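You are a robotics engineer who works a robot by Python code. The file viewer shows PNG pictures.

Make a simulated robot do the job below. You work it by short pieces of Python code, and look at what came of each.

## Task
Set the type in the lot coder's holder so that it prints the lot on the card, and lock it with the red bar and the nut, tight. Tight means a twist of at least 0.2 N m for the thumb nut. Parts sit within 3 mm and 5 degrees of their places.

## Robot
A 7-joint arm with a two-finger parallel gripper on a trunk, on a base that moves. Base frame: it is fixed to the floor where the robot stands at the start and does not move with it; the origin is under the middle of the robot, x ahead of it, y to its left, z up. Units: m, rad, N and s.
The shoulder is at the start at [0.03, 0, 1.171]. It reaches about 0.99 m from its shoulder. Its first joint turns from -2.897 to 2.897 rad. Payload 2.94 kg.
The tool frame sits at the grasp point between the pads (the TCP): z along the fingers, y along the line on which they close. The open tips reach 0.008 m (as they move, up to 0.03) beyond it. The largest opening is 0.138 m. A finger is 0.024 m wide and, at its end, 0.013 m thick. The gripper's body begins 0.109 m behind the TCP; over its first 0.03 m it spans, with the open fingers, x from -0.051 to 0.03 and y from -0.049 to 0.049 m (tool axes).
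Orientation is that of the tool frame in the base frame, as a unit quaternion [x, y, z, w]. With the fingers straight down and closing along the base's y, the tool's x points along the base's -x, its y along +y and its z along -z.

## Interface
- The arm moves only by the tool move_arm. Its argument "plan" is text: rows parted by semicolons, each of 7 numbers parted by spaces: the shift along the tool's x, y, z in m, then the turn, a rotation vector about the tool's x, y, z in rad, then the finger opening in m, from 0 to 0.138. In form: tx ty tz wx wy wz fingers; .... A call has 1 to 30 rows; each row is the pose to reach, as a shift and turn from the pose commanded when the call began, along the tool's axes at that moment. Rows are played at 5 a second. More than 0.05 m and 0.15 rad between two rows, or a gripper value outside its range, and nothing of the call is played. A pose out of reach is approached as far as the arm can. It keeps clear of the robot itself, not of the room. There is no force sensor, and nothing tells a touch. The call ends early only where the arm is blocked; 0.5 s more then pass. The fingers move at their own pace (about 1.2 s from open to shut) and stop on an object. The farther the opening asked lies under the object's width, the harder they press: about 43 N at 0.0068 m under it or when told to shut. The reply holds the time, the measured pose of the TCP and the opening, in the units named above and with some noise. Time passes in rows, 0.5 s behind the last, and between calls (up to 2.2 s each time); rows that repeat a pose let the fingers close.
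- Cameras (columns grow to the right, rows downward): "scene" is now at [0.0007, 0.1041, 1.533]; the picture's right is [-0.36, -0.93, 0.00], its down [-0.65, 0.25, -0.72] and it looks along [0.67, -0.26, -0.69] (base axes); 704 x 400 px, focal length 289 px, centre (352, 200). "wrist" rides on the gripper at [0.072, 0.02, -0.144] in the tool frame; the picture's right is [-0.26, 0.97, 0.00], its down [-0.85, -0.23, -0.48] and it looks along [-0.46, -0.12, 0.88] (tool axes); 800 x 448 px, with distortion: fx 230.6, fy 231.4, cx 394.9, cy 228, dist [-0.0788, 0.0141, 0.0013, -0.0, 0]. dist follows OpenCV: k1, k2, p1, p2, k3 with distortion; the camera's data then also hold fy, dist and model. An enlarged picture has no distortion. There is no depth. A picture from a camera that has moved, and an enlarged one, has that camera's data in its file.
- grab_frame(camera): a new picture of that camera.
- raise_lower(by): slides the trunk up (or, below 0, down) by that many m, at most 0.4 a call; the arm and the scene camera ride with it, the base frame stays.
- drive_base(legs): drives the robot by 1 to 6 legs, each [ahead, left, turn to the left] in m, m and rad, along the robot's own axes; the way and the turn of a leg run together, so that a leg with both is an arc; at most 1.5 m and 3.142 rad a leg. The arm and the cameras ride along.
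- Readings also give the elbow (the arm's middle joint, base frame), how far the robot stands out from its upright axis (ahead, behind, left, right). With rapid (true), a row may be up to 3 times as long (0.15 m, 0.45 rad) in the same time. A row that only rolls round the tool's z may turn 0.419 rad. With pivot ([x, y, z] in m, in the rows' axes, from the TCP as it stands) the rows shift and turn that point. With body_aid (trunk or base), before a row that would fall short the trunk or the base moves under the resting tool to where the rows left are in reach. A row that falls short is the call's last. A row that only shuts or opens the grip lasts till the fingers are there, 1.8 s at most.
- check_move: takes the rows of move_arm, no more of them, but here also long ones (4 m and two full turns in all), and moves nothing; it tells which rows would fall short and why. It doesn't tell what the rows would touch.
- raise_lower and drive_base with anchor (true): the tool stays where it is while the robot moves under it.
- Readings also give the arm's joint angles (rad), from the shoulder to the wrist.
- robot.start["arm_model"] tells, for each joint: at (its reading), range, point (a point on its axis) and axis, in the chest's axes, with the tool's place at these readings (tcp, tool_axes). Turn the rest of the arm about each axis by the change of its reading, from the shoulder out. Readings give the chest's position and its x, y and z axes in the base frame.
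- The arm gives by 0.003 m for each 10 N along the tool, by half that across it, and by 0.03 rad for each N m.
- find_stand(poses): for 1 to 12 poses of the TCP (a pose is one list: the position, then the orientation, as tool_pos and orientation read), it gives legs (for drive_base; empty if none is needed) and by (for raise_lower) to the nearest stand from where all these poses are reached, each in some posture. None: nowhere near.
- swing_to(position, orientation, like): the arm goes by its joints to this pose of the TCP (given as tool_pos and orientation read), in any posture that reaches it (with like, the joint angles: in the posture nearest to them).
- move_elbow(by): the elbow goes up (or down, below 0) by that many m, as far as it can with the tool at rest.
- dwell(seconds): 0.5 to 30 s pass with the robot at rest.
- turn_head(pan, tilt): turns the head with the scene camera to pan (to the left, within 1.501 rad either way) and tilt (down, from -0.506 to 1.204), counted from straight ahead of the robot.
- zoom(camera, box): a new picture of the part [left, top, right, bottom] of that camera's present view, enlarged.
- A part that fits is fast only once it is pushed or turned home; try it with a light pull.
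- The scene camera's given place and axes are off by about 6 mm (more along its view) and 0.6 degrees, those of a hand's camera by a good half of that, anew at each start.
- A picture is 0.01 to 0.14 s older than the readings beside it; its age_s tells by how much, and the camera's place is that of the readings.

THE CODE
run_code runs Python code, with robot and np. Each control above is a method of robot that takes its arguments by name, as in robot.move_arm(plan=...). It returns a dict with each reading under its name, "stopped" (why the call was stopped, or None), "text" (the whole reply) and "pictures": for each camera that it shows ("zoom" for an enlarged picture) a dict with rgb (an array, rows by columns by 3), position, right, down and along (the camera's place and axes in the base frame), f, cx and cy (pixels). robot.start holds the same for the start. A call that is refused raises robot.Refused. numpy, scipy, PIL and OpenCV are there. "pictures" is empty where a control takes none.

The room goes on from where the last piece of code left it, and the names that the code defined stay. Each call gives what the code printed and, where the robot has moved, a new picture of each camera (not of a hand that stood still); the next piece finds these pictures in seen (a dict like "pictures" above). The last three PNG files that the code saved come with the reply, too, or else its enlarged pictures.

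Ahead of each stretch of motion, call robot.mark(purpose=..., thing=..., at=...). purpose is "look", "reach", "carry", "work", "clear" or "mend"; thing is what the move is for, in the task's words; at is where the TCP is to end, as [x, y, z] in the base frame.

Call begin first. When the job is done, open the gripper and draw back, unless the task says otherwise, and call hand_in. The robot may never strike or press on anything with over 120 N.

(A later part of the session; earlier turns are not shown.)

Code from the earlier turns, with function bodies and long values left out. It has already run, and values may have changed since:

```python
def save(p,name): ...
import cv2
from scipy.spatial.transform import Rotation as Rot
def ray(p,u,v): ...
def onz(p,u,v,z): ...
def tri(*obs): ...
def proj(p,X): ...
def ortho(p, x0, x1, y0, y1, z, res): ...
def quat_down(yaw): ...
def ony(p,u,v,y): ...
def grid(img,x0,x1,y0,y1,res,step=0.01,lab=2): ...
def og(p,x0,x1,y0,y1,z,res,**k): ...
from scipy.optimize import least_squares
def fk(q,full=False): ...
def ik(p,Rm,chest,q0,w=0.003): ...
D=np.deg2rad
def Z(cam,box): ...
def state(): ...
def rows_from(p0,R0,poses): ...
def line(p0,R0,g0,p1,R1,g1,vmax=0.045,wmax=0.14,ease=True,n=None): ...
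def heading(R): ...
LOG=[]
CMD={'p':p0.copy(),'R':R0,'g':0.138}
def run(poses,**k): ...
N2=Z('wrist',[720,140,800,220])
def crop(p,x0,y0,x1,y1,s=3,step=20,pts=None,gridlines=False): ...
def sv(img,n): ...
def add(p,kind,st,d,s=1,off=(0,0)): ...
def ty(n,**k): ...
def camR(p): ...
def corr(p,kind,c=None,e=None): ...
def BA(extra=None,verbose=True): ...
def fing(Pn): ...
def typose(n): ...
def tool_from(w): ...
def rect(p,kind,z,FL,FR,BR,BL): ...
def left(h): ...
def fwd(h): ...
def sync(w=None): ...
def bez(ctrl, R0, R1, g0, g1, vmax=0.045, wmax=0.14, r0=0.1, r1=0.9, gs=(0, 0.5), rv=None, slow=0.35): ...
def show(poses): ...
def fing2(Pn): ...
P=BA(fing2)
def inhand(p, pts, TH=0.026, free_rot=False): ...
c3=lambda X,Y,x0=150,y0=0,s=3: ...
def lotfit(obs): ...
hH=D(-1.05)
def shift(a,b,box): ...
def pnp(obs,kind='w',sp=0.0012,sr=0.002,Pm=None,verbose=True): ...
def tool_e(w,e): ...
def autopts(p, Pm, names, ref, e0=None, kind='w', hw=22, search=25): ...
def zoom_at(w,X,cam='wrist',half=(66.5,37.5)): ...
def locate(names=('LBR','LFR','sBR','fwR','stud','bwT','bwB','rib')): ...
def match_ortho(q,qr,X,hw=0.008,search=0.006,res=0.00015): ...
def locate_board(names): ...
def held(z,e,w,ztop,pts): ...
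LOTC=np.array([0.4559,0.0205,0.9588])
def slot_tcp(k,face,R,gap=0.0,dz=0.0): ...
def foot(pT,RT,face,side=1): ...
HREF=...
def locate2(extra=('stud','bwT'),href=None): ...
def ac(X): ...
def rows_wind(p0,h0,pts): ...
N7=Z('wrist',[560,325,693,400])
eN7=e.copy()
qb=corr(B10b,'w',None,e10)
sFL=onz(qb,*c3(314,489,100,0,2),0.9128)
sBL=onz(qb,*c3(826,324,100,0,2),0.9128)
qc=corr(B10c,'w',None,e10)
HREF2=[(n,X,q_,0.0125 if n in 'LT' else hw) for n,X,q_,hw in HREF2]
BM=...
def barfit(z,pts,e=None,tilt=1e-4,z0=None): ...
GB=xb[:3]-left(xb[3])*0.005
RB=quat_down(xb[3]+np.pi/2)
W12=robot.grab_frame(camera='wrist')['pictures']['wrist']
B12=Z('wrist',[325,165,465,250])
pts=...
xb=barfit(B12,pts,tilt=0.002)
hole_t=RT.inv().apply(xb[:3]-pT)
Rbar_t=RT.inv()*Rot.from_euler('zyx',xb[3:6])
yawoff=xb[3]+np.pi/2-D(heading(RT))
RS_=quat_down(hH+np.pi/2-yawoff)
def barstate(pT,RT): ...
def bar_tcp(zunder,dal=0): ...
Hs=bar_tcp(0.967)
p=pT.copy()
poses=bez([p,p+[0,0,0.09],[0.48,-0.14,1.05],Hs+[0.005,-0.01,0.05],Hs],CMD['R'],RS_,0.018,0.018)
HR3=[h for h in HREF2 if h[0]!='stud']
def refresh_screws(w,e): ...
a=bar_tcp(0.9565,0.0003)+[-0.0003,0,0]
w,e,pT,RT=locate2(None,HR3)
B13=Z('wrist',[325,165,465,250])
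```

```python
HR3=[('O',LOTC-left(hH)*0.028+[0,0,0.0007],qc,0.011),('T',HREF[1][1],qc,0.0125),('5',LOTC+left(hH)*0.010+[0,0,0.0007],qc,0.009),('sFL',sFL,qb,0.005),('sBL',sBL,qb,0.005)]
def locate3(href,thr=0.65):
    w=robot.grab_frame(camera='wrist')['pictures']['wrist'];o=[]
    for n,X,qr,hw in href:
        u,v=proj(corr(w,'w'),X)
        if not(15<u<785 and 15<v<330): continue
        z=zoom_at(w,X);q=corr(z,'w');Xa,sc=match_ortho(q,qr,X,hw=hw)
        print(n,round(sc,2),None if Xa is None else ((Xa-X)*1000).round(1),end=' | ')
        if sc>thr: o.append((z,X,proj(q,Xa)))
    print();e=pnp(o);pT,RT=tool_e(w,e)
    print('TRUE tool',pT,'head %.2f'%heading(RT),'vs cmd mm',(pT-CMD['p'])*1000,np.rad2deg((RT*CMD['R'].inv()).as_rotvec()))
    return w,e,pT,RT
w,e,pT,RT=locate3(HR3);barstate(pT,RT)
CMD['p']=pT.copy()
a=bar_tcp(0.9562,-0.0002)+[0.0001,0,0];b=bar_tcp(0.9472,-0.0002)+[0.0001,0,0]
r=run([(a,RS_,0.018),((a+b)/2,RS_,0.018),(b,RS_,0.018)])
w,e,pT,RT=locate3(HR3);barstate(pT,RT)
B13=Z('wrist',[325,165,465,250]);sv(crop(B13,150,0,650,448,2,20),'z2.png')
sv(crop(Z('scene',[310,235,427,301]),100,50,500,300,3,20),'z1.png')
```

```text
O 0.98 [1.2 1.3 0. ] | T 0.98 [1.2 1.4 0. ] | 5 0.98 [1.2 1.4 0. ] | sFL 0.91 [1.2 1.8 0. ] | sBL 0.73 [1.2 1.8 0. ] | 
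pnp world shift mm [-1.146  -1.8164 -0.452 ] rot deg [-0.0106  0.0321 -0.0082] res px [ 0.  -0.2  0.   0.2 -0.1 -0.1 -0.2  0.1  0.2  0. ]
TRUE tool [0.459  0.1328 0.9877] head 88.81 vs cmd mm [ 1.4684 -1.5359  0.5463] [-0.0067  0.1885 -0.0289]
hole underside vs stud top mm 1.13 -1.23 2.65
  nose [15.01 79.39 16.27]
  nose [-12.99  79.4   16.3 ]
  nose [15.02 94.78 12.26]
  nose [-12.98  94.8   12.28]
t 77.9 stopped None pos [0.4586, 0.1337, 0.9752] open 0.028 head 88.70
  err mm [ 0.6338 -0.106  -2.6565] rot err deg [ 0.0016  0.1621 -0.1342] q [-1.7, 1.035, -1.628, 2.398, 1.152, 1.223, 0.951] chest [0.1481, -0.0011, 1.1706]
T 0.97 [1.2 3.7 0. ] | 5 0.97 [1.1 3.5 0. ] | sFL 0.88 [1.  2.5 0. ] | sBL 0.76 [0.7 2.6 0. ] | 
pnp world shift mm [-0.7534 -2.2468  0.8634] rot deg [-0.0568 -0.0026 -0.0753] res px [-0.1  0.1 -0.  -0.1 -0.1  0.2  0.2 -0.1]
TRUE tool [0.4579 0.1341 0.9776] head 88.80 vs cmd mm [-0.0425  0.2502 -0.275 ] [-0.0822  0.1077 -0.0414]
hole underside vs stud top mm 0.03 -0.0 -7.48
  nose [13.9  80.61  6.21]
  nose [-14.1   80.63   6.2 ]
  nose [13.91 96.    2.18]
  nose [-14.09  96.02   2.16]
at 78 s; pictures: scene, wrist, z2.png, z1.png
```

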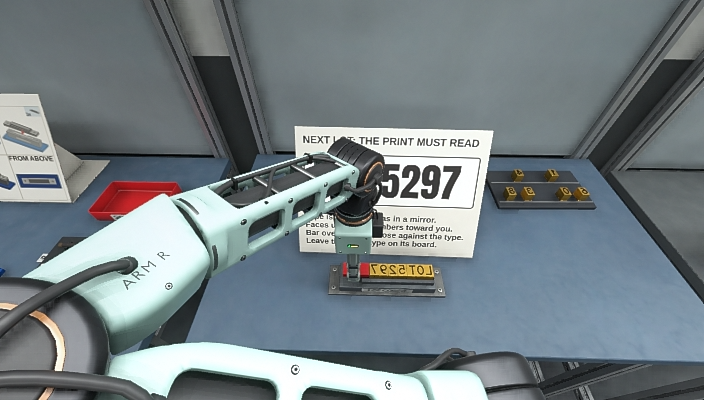

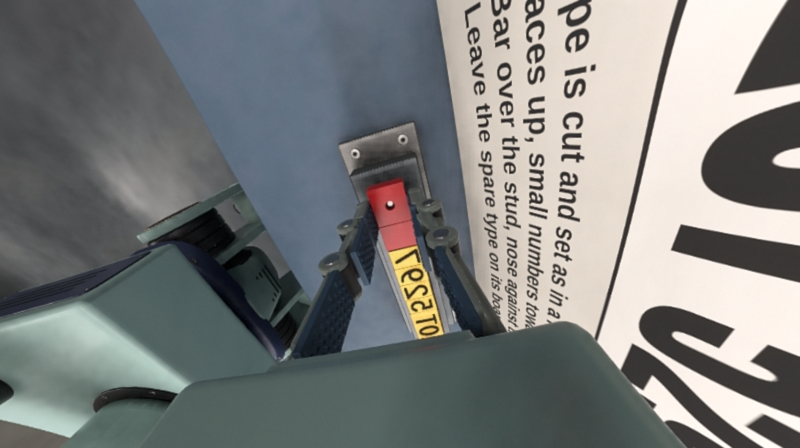

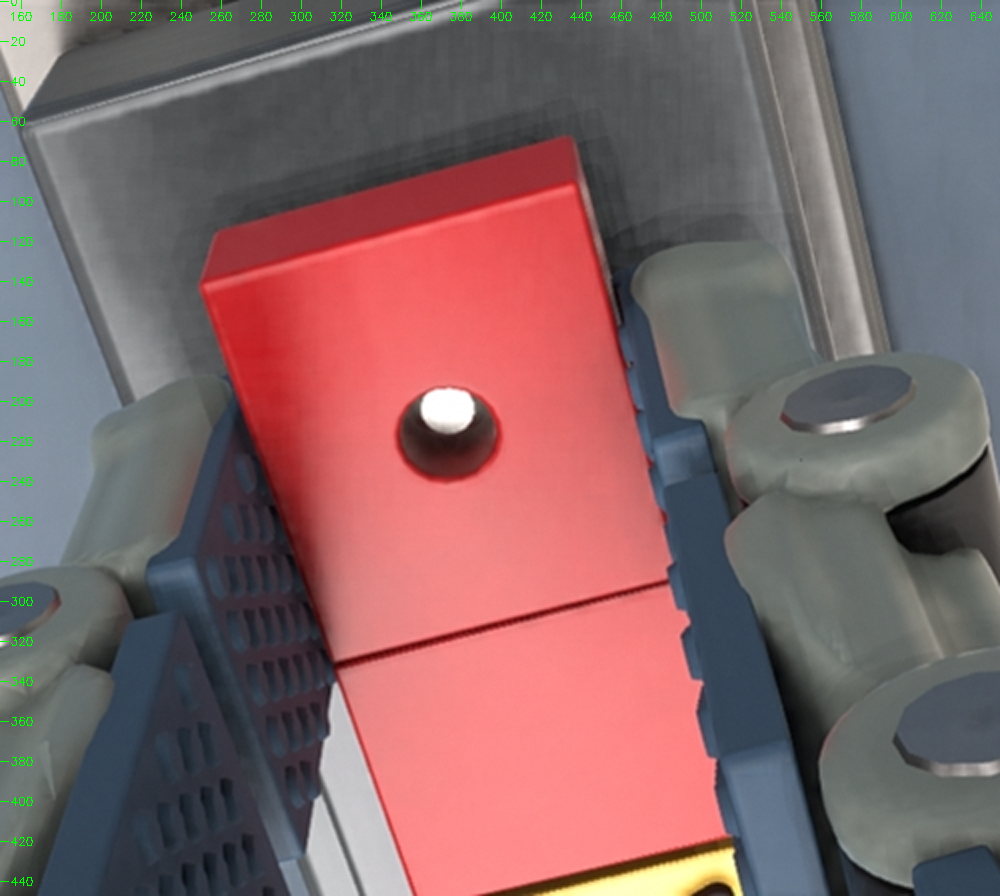

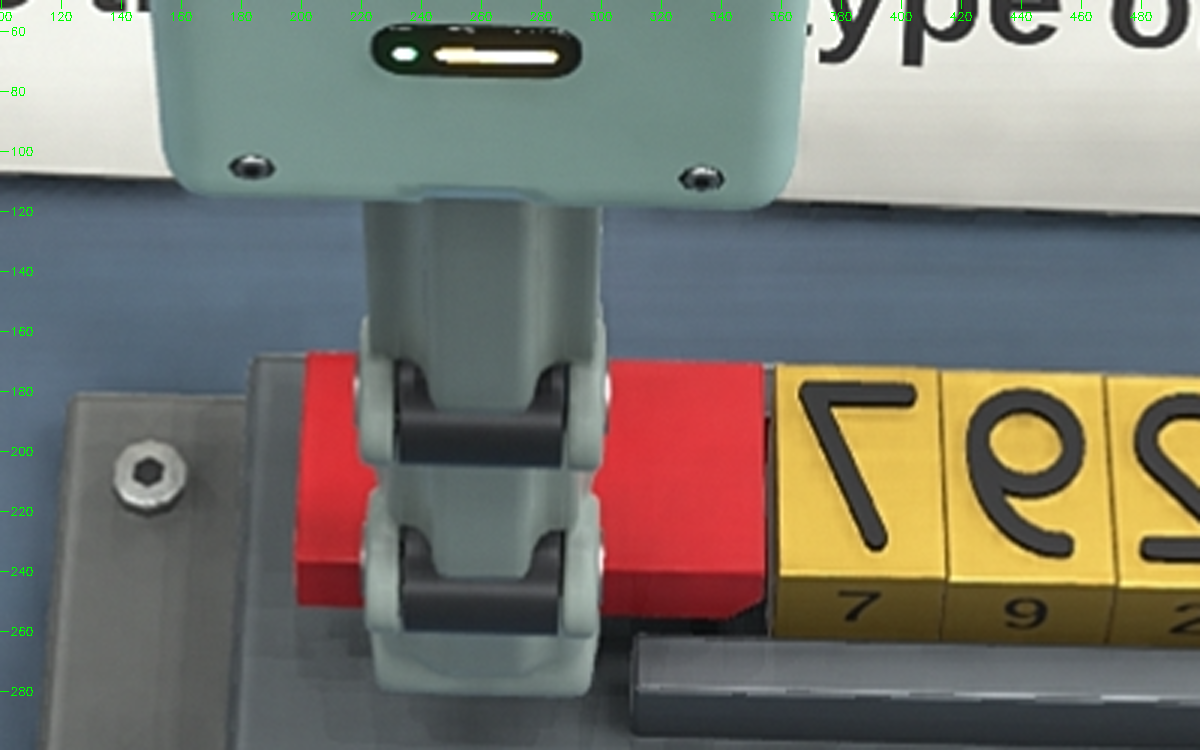

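```python
CMD['p']=pT.copy();a=pT.copy();zf=bar_tcp(0.9326)[2]
r=run([(np.array([a[0],a[1],0.972]),RS_,0.018),(np.array([a[0],a[1],0.967]),RS_,0.018),(np.array([a[0],a[1]-0.0005,zf+0.0003]),RS_,0.018),(np.array([a[0],a[1]-0.002,zf]),RS_,0.018)])
w,e,pT,RT=locate3(HR3);barstate(pT,RT)
B13=Z('wrist',[325,165,465,250]);sv(crop(B13,150,0,650,448,2,20),'z2.png')
sv(crop(Z('scene',[310,235,427,301]),100,100,500,350,3,20),'z1.png')
```

```text
t 78.9 stopped None pos [0.4579, 0.1343, 0.9639] open 0.028 head 89.03
  err mm [-0.0237  2.2438  0.6435] rot err deg [0.2439 0.0786 0.19  ] q [-1.681, 1.04, -1.587, 2.412, 1.189, 1.197, 0.927] chest [0.148, -0.001, 1.1706]
5 0.95 [1.8 5.4 0. ] | sFL 0.85 [1.9 3.  0. ] | sBL 0.77 [1.3 3.  0. ] | 
pnp world shift mm [-1.2197 -2.5314  2.2025] rot deg [-0.0508  0.0263 -0.0364] res px [-0.   0.  -0.2  0.   0.2  0. ]
TRUE tool [0.4576 0.1331 0.965 ] head 88.89 vs cmd mm [-0.3059  1.0629  1.7182] [0.0305 0.0904 0.0529]
hole underside vs stud top mm -0.26 -0.89 -20.08
  nose [13.67 79.75 -6.46]
  nose [-14.33  79.72  -6.48]
  nose [ 13.66  95.15 -10.46]
  nose [-14.34  95.12 -10.48]
at 79 s; pictures: scene, wrist, z2.png, z1.png
```

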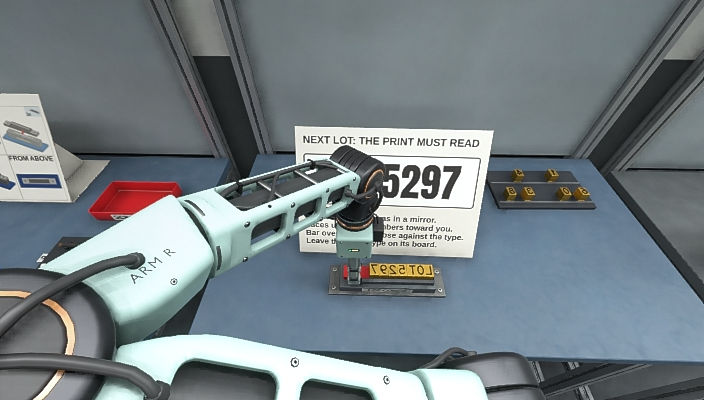

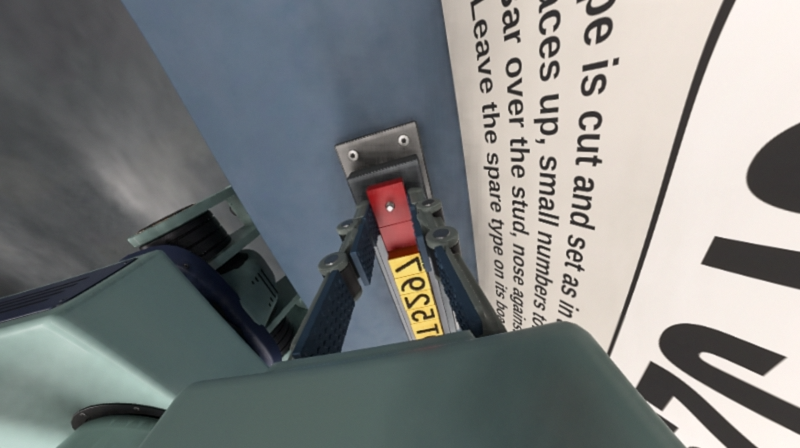

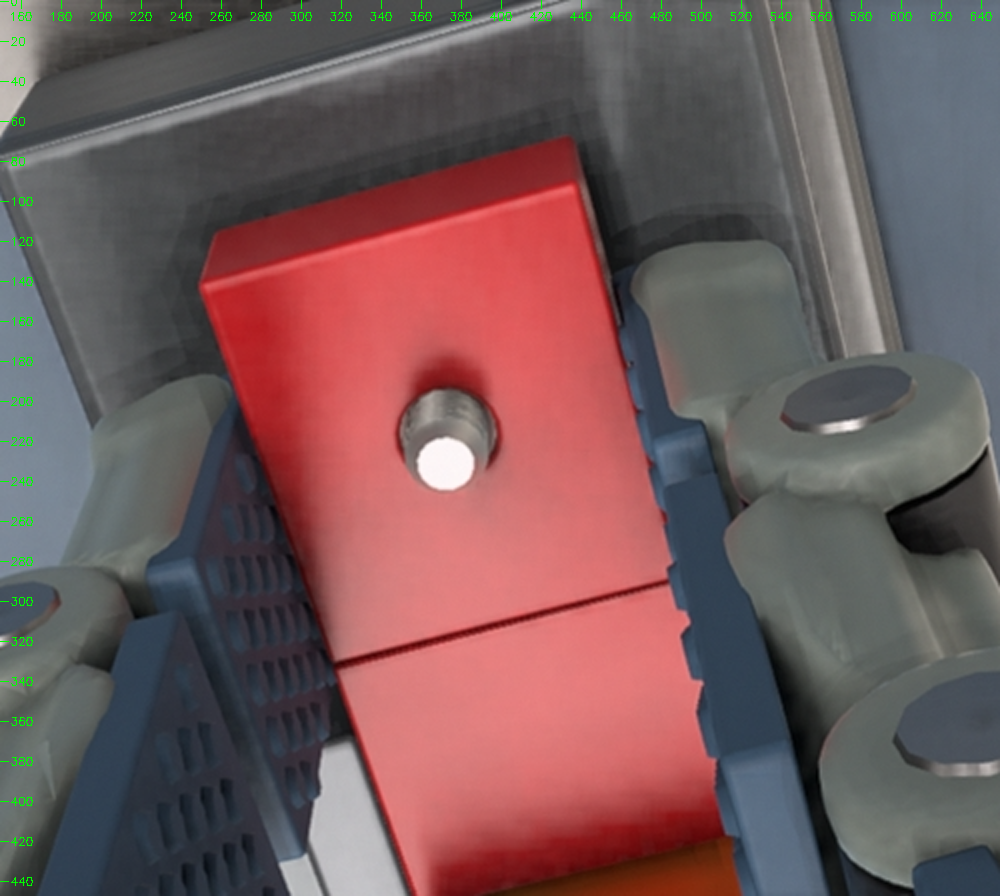

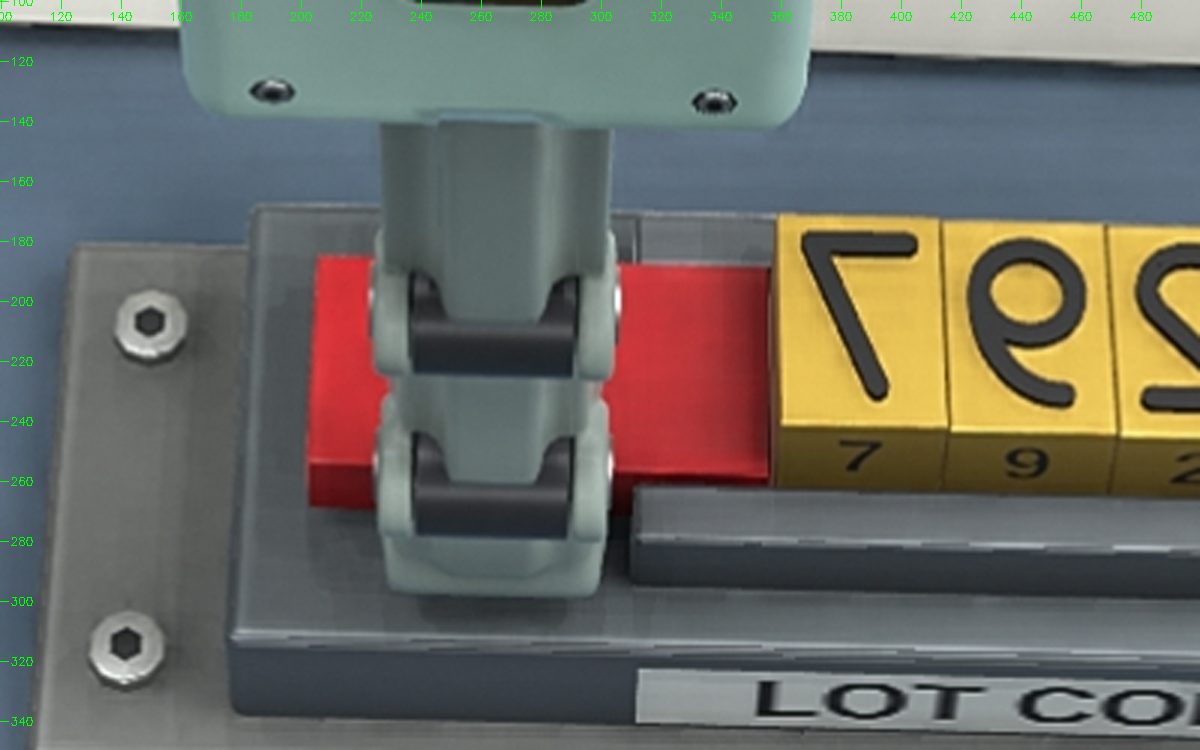

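```python
qn=corr(N7,'w',None,eN7)
sv(crop(N7,290,170,420,280,8,10),'z1.png')
NUT=np.array([0.8243,0.1112,0.9135])
for uv in [(398,230),(370,218),(362,259),(337,226)]: print(np.linalg.norm(onz(qn,*uv,0.9135)-NUT))
qn2=corr(N2,'w')
for uv in [(716,272),(735,292),(760,212),(798,189)]: print(np.linalg.norm(onz(qn2,*uv,0.9135)-NUT))
for uv in [(642,262),(690,198),(760,168)]: print('bottom',np.linalg.norm((onz(qn2,*uv,0.901)-NUT)[:2]))
CA,CB=np.array([0.666,-0.159,1.167]),np.array([0.686,0.263,1.165])
def segd(a,b,c,d):
    s=np.linspace(0,1,60)[:,None];A=a+s*(b-a);B=c+s*(d-c);return np.min(np.linalg.norm(A[:,None]-B[None],axis=2))
def clear_q(q,chest):
    _,_,pts=fk(q,True);pts=pts+chest;return segd(pts[4],pts[5],CA,CB),pts[3]
for cz in (1.171,1.231):
    chest=np.array([0.148,-0.001,cz])
    for q3 in (0,-0.4,-0.8,-1.2,0.5,0.9):
        def f(q):
            a,b=fk(q);return np.r_[a+chest-[0.824,0.111,0.932],0.3*Rot.from_matrix(b@quat_down(D(-91)).as_matrix().T).as_rotvec(),q[2]-q3]
        s=least_squares(f,[-0.17+q3*0.5,1.1,q3,0.9,-q3,1.3,-1.3]);d,el=clear_q(s.x,chest);print(cz,q3,s.x,'axis to card top %.3f'%d,el,round(np.linalg.norm(s.fun),4))
```

```text
0.013574450077446272
0.012037161504063679
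0.014681645837980747
0.01172043694813953
0.013417746720828143
0.013549485969620618
0.01371061850740113
0.013441027235430095
bottom 0.011353475903733753
bottom 0.008688706673637763
bottom 0.011977431074777509
1.171 0 [-0.1717  1.0296  0.      0.9965 -0.0001  1.1156 -1.3815] axis to card top 0.099 [0.4994 0.0547 1.3271] 0.0
1.171 -0.4 [-0.3566  1.0621 -0.4     0.9965  0.3822  1.1475 -1.5633] axis to card top 0.094 [0.4917 0.1016 1.3188] 0.0
1.171 -0.8 [-0.5171  1.1608 -0.8     0.9965  0.7676  1.2451 -1.7249] axis to card top 0.083 [0.4854 0.1456 1.2926] 0.0
1.171 -1.2 [-0.6272  1.3235 -1.2     0.9965  1.1574  1.408  -1.8416] axis to card top 0.062 [0.4818 0.1798 1.2471] 0.0
1.171 0.5 [ 0.0566  1.0805  0.5     0.9964 -0.4783  1.1657 -1.1565] axis to card top 0.097 [ 0.5102 -0.0034  1.314 ] 0.0
1.171 0.9 [ 0.207   1.1959  0.9     0.9964 -0.8647  1.2801 -1.0038] axis to card top 0.085 [ 0.519  -0.0453  1.283 ] 0.0
1.231 0 [-0.1717  1.1201 -0.      0.9984 -0.0001  1.0231 -1.3815] axis to card top 0.109 [0.512  0.0569 1.357 ] 0.0
1.231 -0.4 [-0.3568  1.1542 -0.4     0.9984  0.4204  1.0599 -1.581 ] axis to card top 0.104 [0.5031 0.106  1.3478] 0.0
1.231 -0.8 [-0.5176  1.2573 -0.8     0.9984  0.8347  1.17   -1.7496] axis to card top 0.092 [0.4941 0.1508 1.3194] 0.0
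1.231 -1.2 [-0.6279  1.4249 -1.2     0.9984  1.2403  1.3462 -1.8587] axis to card top 0.071 [0.4864 0.1835 1.2711] 0.0
1.231 0.5 [ 0.0569  1.1735  0.5     0.9984 -0.5249  1.0808 -1.1358] axis to card top 0.107 [ 0.522  -0.0042  1.3426] 0.0
1.231 0.9 [ 0.2076  1.2936  0.9     0.9984 -0.937   1.2086 -0.9797] axis to card top 0.096 [ 0.5281 -0.0474  1.309 ] 0.0
at 79 s; pictures: z1.png
```

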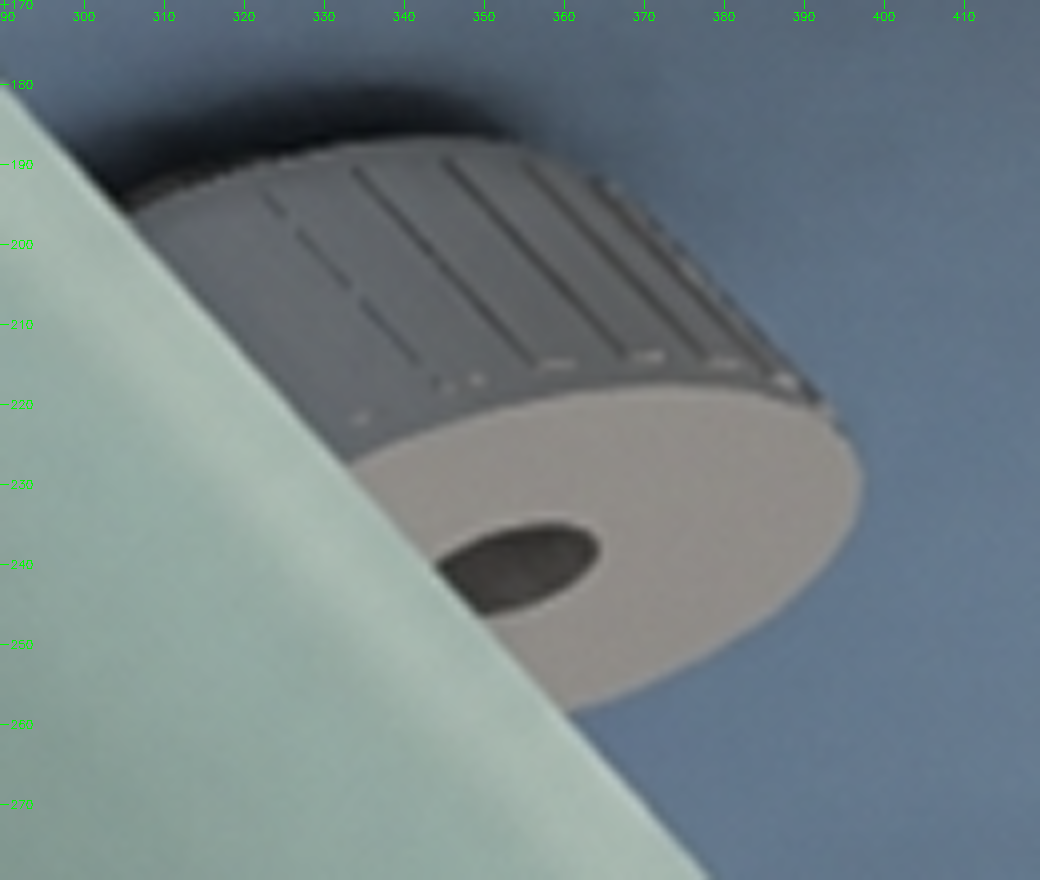

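```python
C0,C1=np.array([0.508,-0.156,0.9]),np.array([0.528,0.263,0.9])
uu,vv=np.meshgrid(np.linspace(0,1,43),np.linspace(0,1,32))
CARD=((1-vv)[...,None]*(C0+uu[...,None]*(C1-C0))+vv[...,None]*(CA+uu[...,None]*(CB-CA))).reshape(-1,3)
from scipy.spatial import cKDTree
CT=cKDTree(CARD)
def box(x0,x1,y0,y1,z0,z1,n=4): return np.array([[x,y,z] for x in np.linspace(x0,x1,n) for y in np.linspace(y0,y1,n) for z in np.linspace(z0,z1,n)])
HAND=np.vstack([box(-0.014,0.014,-0.047,0.047,-0.109,0.032,6),box(-0.065,0.035,-0.055,0.055,-0.20,-0.109),box(0.03,0.105,-0.01,0.06,-0.185,-0.12),box(-0.055,0.055,-0.055,0.055,-0.32,-0.2)])
def clearance(poses): return np.array([CT.query(p+R.apply(HAND))[0].min() for p,R,g in poses])
a=CMD['p']+[0,0.0008,-0.0008]
V1=np.array([0.765,0.111,1.19]);RN=quat_down(D(-91))
out1=bez([a,a+[0,0,0.10],[0.50,0.125,1.20],[0.66,0.115,1.30],V1],RS_,RN,0.044,0.044,r0=0.1,r1=1.0,rv=np.array([0,0,-D(269-heading(RS_))]),wmax=0.148,vmax=0.047)
print(len(out1));
for (p,R,g),c in zip(out1,clearance(out1)): print(p,'%.0f %.3f'%(heading(R),c))
print(robot.check_move(plan=rows_from(CMD['p'],CMD['R'],out1))['text'])
```

```text
24
[0.4582 0.1328 0.9831] 89 0.040
[0.4595 0.1326 1.0148] 89 0.055
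[0.4625 0.132  1.0487] 97 0.069
[0.4664 0.1313 1.0767] 105 0.079
[0.4711 0.1304 1.1014] 114 0.089
[0.4768 0.1293 1.1238] 122 0.097
[0.4836 0.1282 1.1445] 130 0.104
[0.4925 0.127  1.1633] 139 0.109
[0.5031 0.1258 1.1803] 147 0.112
[0.5152 0.1247 1.1958] 156 0.114
[0.5283 0.1236 1.2099] 164 0.115
[0.5423 0.1225 1.2227] 172 0.115
[0.5572 0.1215 1.2345] -179 0.109
[0.5727 0.1205 1.2453] -171 0.096
[0.5891 0.1194 1.2551] -162 0.083
[0.6072 0.1184 1.2622] -154 0.074
[0.6266 0.1173 1.2654] -146 0.069
[0.647  0.1162 1.2646] -137 0.067
[0.6676 0.1152 1.2596] -129 0.062
[0.6881 0.1142 1.2509] -120 0.053
[0.7087 0.1133 1.2387] -112 0.041
[0.7298 0.1124 1.2229] -104 0.025
[0.7509 0.1115 1.2041] -96 0.025
[0.765 0.111 1.19 ] -91 0.040
would fall short: row 24 (row 24: joint 6, 7 at its end (1 is at the shoulder); short by 0.005 m and 1.361 rad; another posture of the arm reaches the last pose; with body_aid the robot looks for a place from which the rows are in reach)
at 79 s; pictures: scene, wrist
```

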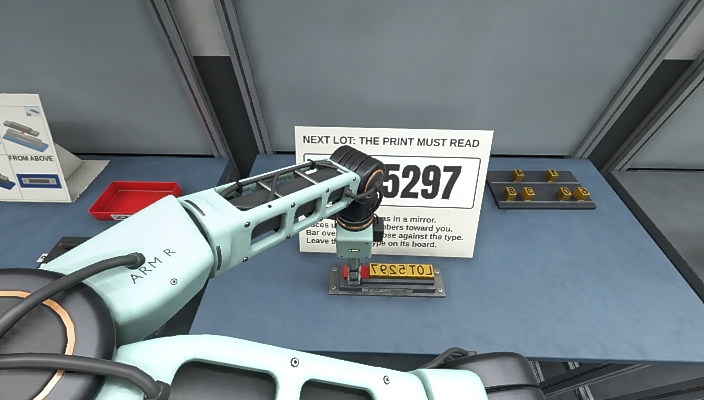

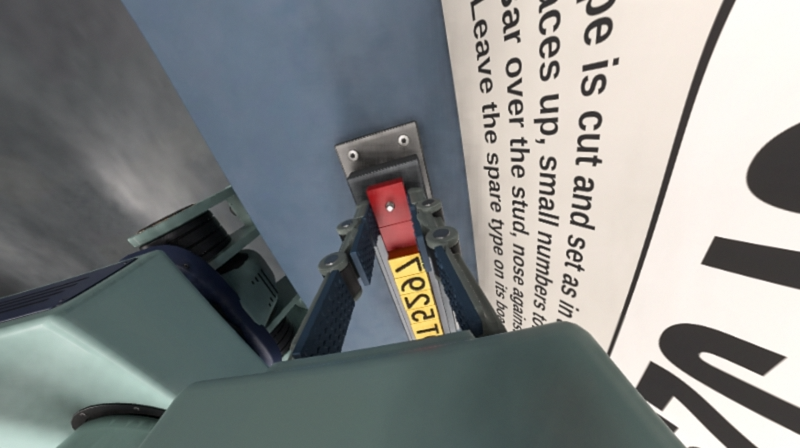

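```python
def rows_from(p0,R0,poses):
    out=[];prev=np.zeros(3)
    for p,R,g in poses:
        t=R0.inv().apply(np.array(p)-p0);w=(R0.inv()*R).as_rotvec();n=np.linalg.norm(w)
        if n>1e-6:
            c=[w+w/n*2*np.pi*k for k in(-1,0,1)];w=min(c,key=lambda x:np.linalg.norm(x-prev))
        prev=w;out.append(' '.join('%.5f'%v for v in np.r_[t,w,g]))
    return '; '.join(out)
V1=np.array([0.78,0.111,1.195]);RN=quat_down(D(-95))
out1=bez([a,a+[0,0,0.10],[0.50,0.125,1.20],[0.68,0.115,1.31],V1],RS_,RN,0.044,0.044,r0=0.1,r1=1.0,rv=np.array([0,0,-D(265-heading(RS_))]),wmax=0.145,vmax=0.047)
cl=clearance(out1);print(len(out1),cl.round(3))
ck=robot.check_move(plan=rows_from(CMD['p'],CMD['R'],out1))['text'];print(ck)
if 'every row' in ck and cl.min()>0.03:
    robot.mark(purpose="carry",thing="red bar",at=list(a))
    r=run([(a,RS_,0.018),(a,RS_,0.044)])
    robot.mark(purpose="reach",thing="thumb nut",at=[0.824,0.111,0.932])
    r=run(out1);print(r['elbow'])
    q=np.array(r['joint angles']);print(clear_q(q,np.array(r['chest position'])))
    sv(crop(Z('scene',[310,235,427,301]),100,100,500,350,3,20),'z1.png')
```

```text
24 [0.04  0.055 0.07  0.08  0.089 0.098 0.104 0.108 0.11  0.111 0.11  0.109
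 0.105 0.091 0.081 0.075 0.074 0.074 0.07  0.062 0.049 0.037 0.041 0.054]
every row is in reach
t 79.6 stopped None pos [0.4576, 0.1328, 0.963] open 0.0443 head 88.87
  err mm [-0.3237 -0.0562  0.5435] rot err deg [0.1637 0.1604 0.0279] q [-1.679, 1.04, -1.583, 2.412, 1.19, 1.196, 0.927] chest [0.148, -0.0012, 1.1706]
t 85.0 stopped None pos [0.7819, 0.1115, 1.192] open 0.0443 head -94.62
  err mm [ 1.9  0.5 -3. ] rot err deg [-0.169  -0.1548  0.3799] q [-0.51, 0.834, -0.838, 0.798, 0.585, 1.684, -1.546] chest [0.1498, -0.0013, 1.1701]
[0.4359, 0.1171, 1.3965]
(np.float64(0.2838010218785158), array([0.4384, 0.1142, 1.395 ]))
at 85 s; pictures: scene, wrist, z1.png
```

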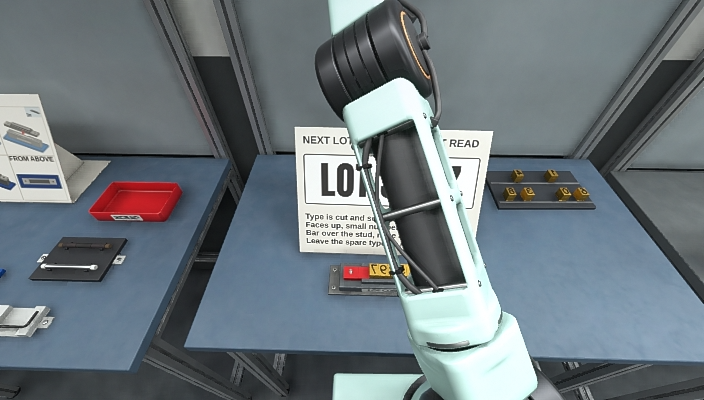

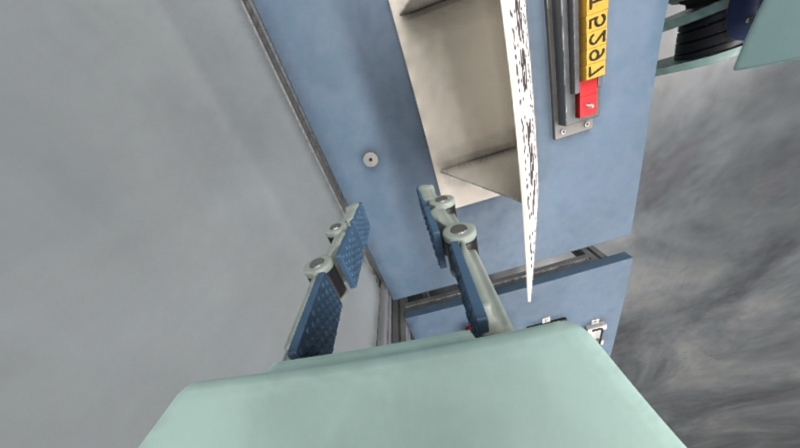

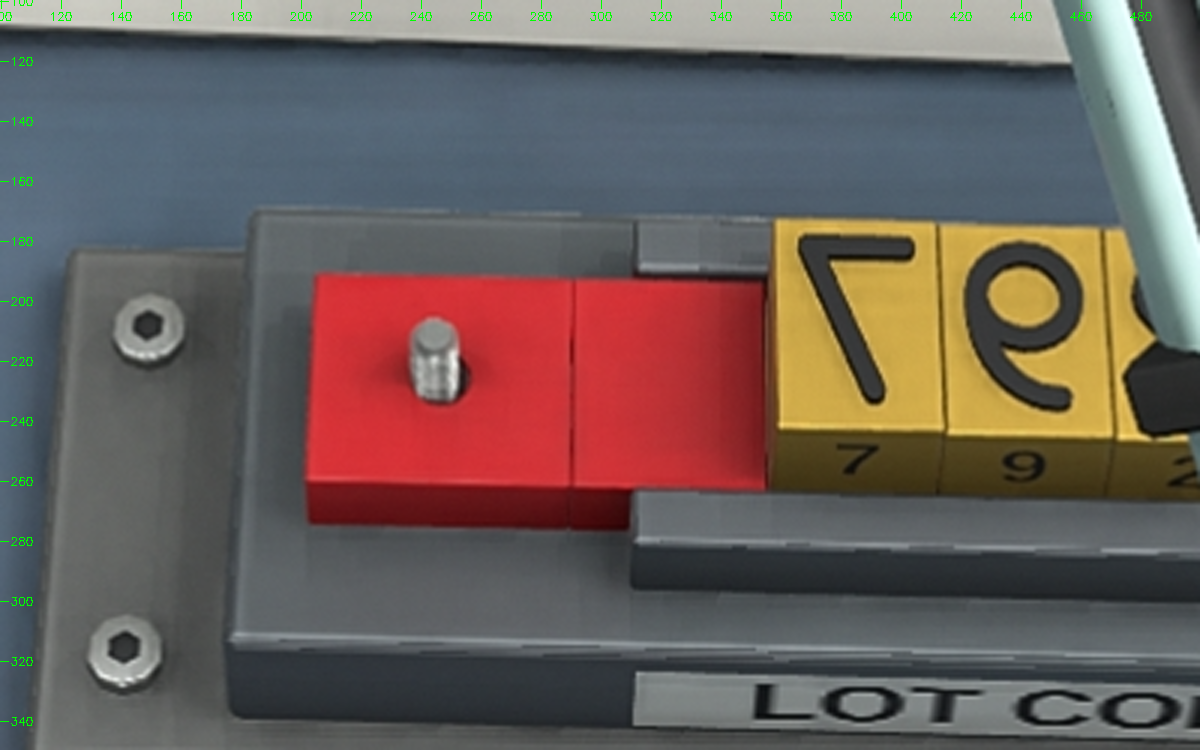

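```python
W14=robot.grab_frame(camera='wrist')['pictures']['wrist'];N14=zoom_at(W14,NUT)
def ellipse_top(z,X,rad=0.0135,ztop=None,e=None,kind='w',res=0.0001):
    # centre and radius of the dark hole, in a top-down view at the given height
    q=corr(z,kind,None,e);o=ortho(q,X[0]-0.025,X[0]+0.025,X[1]-0.025,X[1]+0.025,X[2],res)
    return o
o=ellipse_top(N14,NUT);sv(o,'z1.png')
g=cv2.GaussianBlur(o.astype(np.float32).mean(2),(0,0),2)
lab,n=__import__('scipy.ndimage',fromlist=['label']).label(g>0.5*(np.percentile(g,98)+np.median(g)))
k=np.argmax(np.bincount(lab.ravel())[1:])+1;m=__import__('scipy.ndimage',fromlist=['x']).binary_fill_holes(lab==k);ii,jj=np.nonzero(m)
Nc=np.array([NUT[0]+0.025-ii.mean()*1e-4,NUT[1]+0.025-jj.mean()*1e-4,NUT[2]]);print(Nc,'dia',2*np.sqrt(m.sum()/np.pi)*0.1)
pT,RT=tool_from(W14);print(pT,heading(RT))
CMD['p']=pT.copy();CMD['R']=RT
HN=np.array([Nc[0],Nc[1],0.968]);RN=quat_down(D(-95))
out2=bez([pT,[0.815,0.111,1.12],HN+[0,0,0.06],HN],RT,RN,0.044,0.044,vmax=0.04,slow=0.3)
cl=clearance(out2);print(len(out2),cl.round(3))
qq=np.array(LOG[-1]['joint angles'])
for p_,R_,g_ in out2: qq,er=ik(p_,R_.as_matrix(),np.array(LOG[-1]['chest position']),qq,w=0.003)
print(qq,clear_q(qq,np.array(LOG[-1]['chest position'])))
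ck=robot.check_move(plan=rows_from(CMD['p'],CMD['R'],out2))['text'];print(ck)
```

```text
[0.8237 0.1088 0.9135] dia 25.831504954403194
[0.7811 0.1112 1.1936] -94.65234652736567
9 [0.061 0.068 0.078 0.089 0.08  0.08  0.08  0.081 0.082]
[-0.4991  1.0886 -0.7552  0.9925  0.6866  1.2799 -1.6267] (np.float64(0.11289765658277637), array([0.4812, 0.1363, 1.315 ]))
every row is in reach
at 85 s; pictures: scene, wrist, z1.png
```

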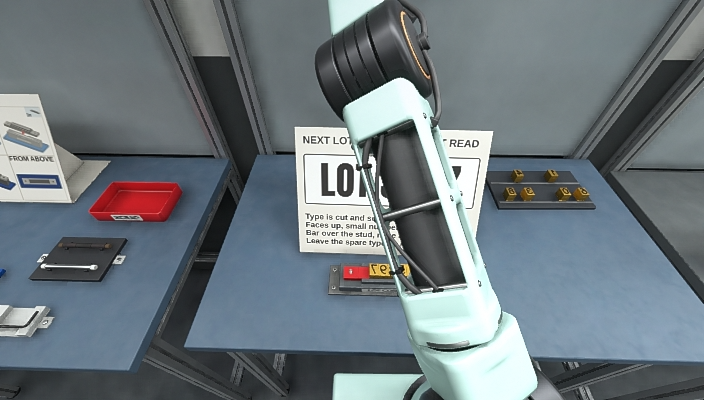

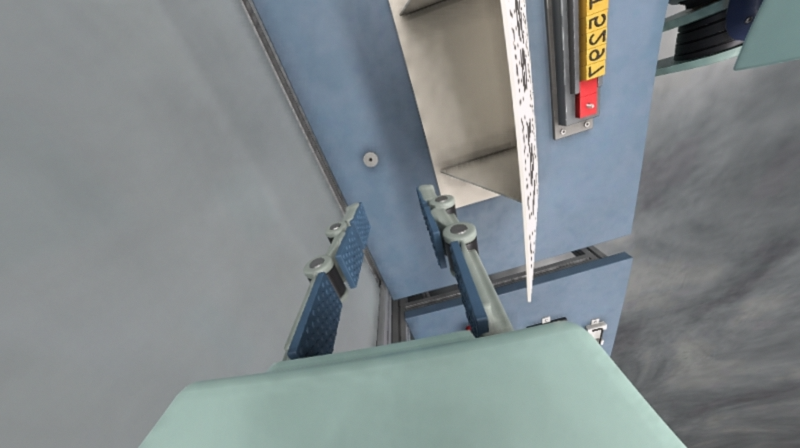

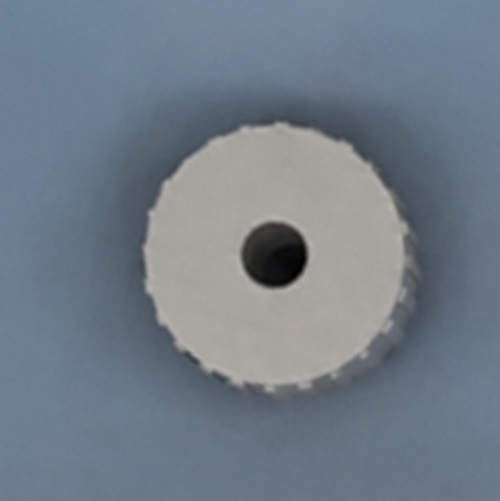

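```python
robot.mark(purpose="reach",thing="thumb nut",at=list(HN))
r=run(out2);print(r['elbow'],clear_q(np.array(r['joint angles']),np.array(r['chest position'])))
W15=robot.grab_frame(camera='wrist')['pictures']['wrist'];N15=Z('wrist',[325,160,458,235])
sv(crop(N15,250,60,550,320,4,20),'z1.png')
sv(Z('scene',[290,40,470,200])['rgb'],'z2.png')
```

```text
t 87.3 stopped None pos [0.8217, 0.1087, 0.9683] open 0.0443 head -95.11
  err mm [-2.047  -0.0548  0.3   ] rot err deg [-0.0703  0.2464 -0.1058] q [-0.51, 1.101, -0.784, 0.986, 0.712, 1.293, -1.63] chest [0.1499, -0.0013, 1.1706]
[0.4812, 0.139, 1.3123] (np.float64(0.11190053065407883), array([0.4814, 0.1397, 1.312 ]))
at 87 s; pictures: scene, wrist, z1.png, z2.png
```

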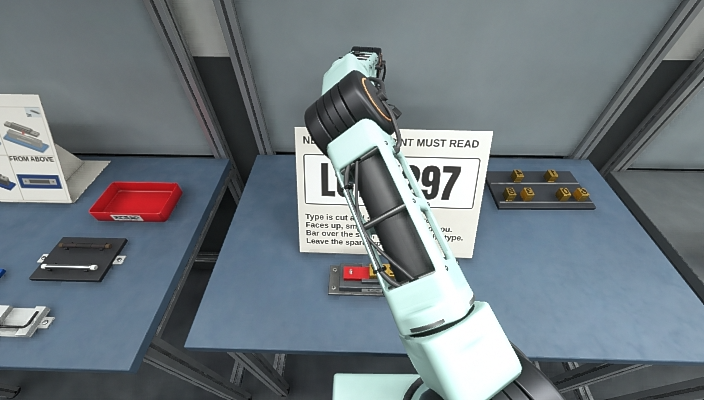

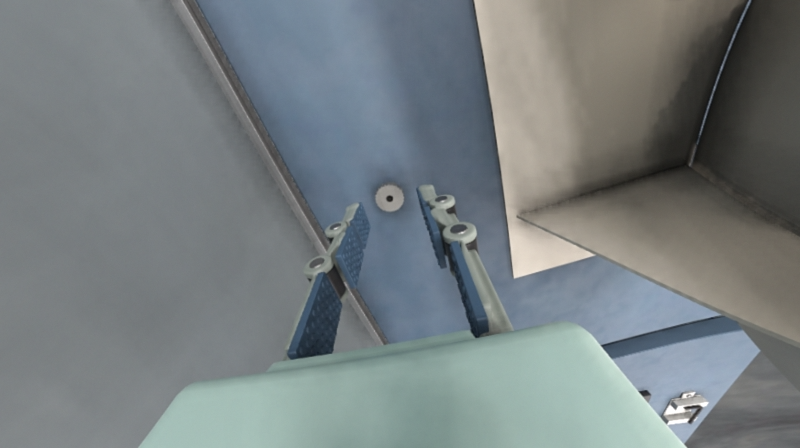

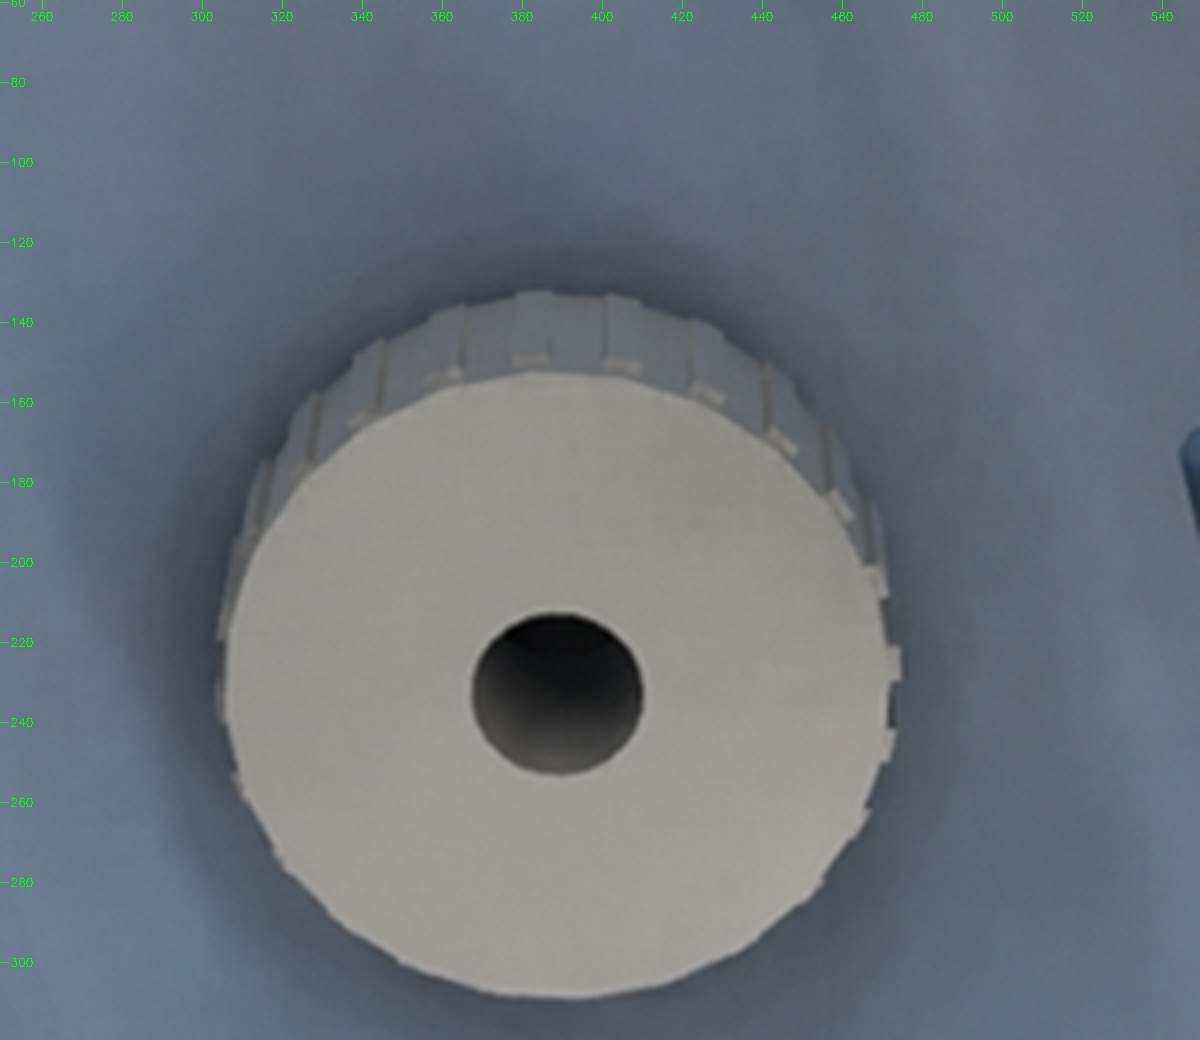

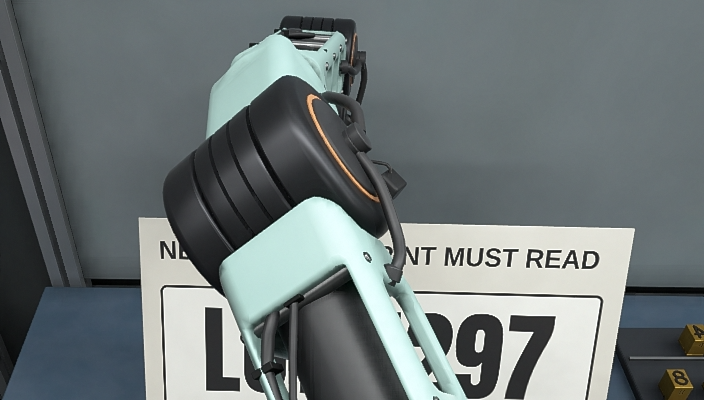

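```python
def circlefit(z,pts,hole,rad=0.013,e=None):
    q=corr(z,'w',None,e)
    def f(x):
        r_=[np.linalg.norm(onz(q,*uv,x[2])[:2]-x[:2])-rad for uv in pts]
        return np.r_[r_,onz(q,*hole,x[2])[:2]-x[:2]]*1000
    o,d=ray(q,*hole);s=least_squares(f,o+d*0.2,x_scale=0.001);print('nut top',s.x,s.fun.round(2));return s.x
k=lambda X,Y:c3(X,Y,250,60,4)
for rad in (0.0129,0.013): xn=circlefit(N15,[k(558,372),k(560,999),k(226,690),k(889,690),k(310,455),k(790,467),k(330,912),k(800,900)],k(558,693),rad)
q=corr(N15,'w')
for zb_ in (0.900,0.901,0.902,0.903): print(zb_,np.linalg.norm(onz(q,*k(578,295),zb_)[:2]-xn[:2]))
print('hole dia',np.linalg.norm(onz(q,*k(472,693),xn[2])-onz(q,*k(644,693),xn[2])))
print(tri((q,*k(558,693)),(corr(N7,'w',None,eN7),354,240.5),(corr(N14,'w'),*proj(corr(N14,'w'),[NUT[0]+0.025-0.0255,NUT[1]+0.025-0.0275,NUT[2]]))))
pT,RT=tool_from(W15);print(pT,heading(RT),RT.inv().apply(xn-pT))
```

```text
nut top [0.8239 0.1081 0.9148] [-0.1   0.06 -0.18  0.01  0.36 -0.14 -0.06  0.03 -0.09  0.05]
nut top [0.8241 0.1087 0.9132] [-0.11  0.06 -0.18  0.01  0.36 -0.14 -0.06  0.03 -0.09  0.05]
0.9 0.011886681236469857
0.901 0.012190854169710797
0.902 0.01249503468788857
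0.903 0.012799222250222635
hole dia 0.006702471999722366
(array([0.8235, 0.1083, 0.9151]), array([0.0003, 0.0003, 0.0001]))
[0.8209 0.1079 0.9686] -95.24366019685041 [-0.0011 -0.0032  0.0554]
at 87 s; pictures: none, as the robot has not moved
```

```python
CMD['p']=pT.copy()
GN=np.array([0.8236,0.1084,0.9335])
robot.mark(purpose="reach",thing="thumb nut",at=list(GN))
r=run(line(pT,RN,0.044,GN,RN,0.04,n=3)+[(GN,RN,0.04)])
W16=robot.grab_frame(camera='wrist')['pictures']['wrist'];N16=Z('wrist',[325,165,458,240])
def nutfind(z,e=None,guess=None,rad=0.013):
    pT,RT=tool_e(z,np.zeros(6) if e is None else e);X=pT+RT.apply([0,0,0.019]) if guess is None else guess
    q=corr(z,'w',None,e);res=5e-5;h=0.022
    o=ortho(q,X[0]-h,X[0]+h,X[1]-h,X[1]+h,X[2],res);return o,X,h,res
sv(crop(N16,230,80,570,380,4,20),'z1.png');print(tool_from(W16)[0])
```

```text
t 88.4 stopped None pos [0.8248, 0.1099, 0.933] open 0.0405 head -95.11
  err mm [ 1.2  1.5 -0.5] rot err deg [-0.0703  0.2464 -0.1058] q [-0.496, 1.15, -0.752, 0.981, 0.721, 1.241, -1.628] chest [0.15, -0.0012, 1.1706]
[0.8243 0.1098 0.9336]
at 88 s; pictures: scene, wrist, z1.png
```

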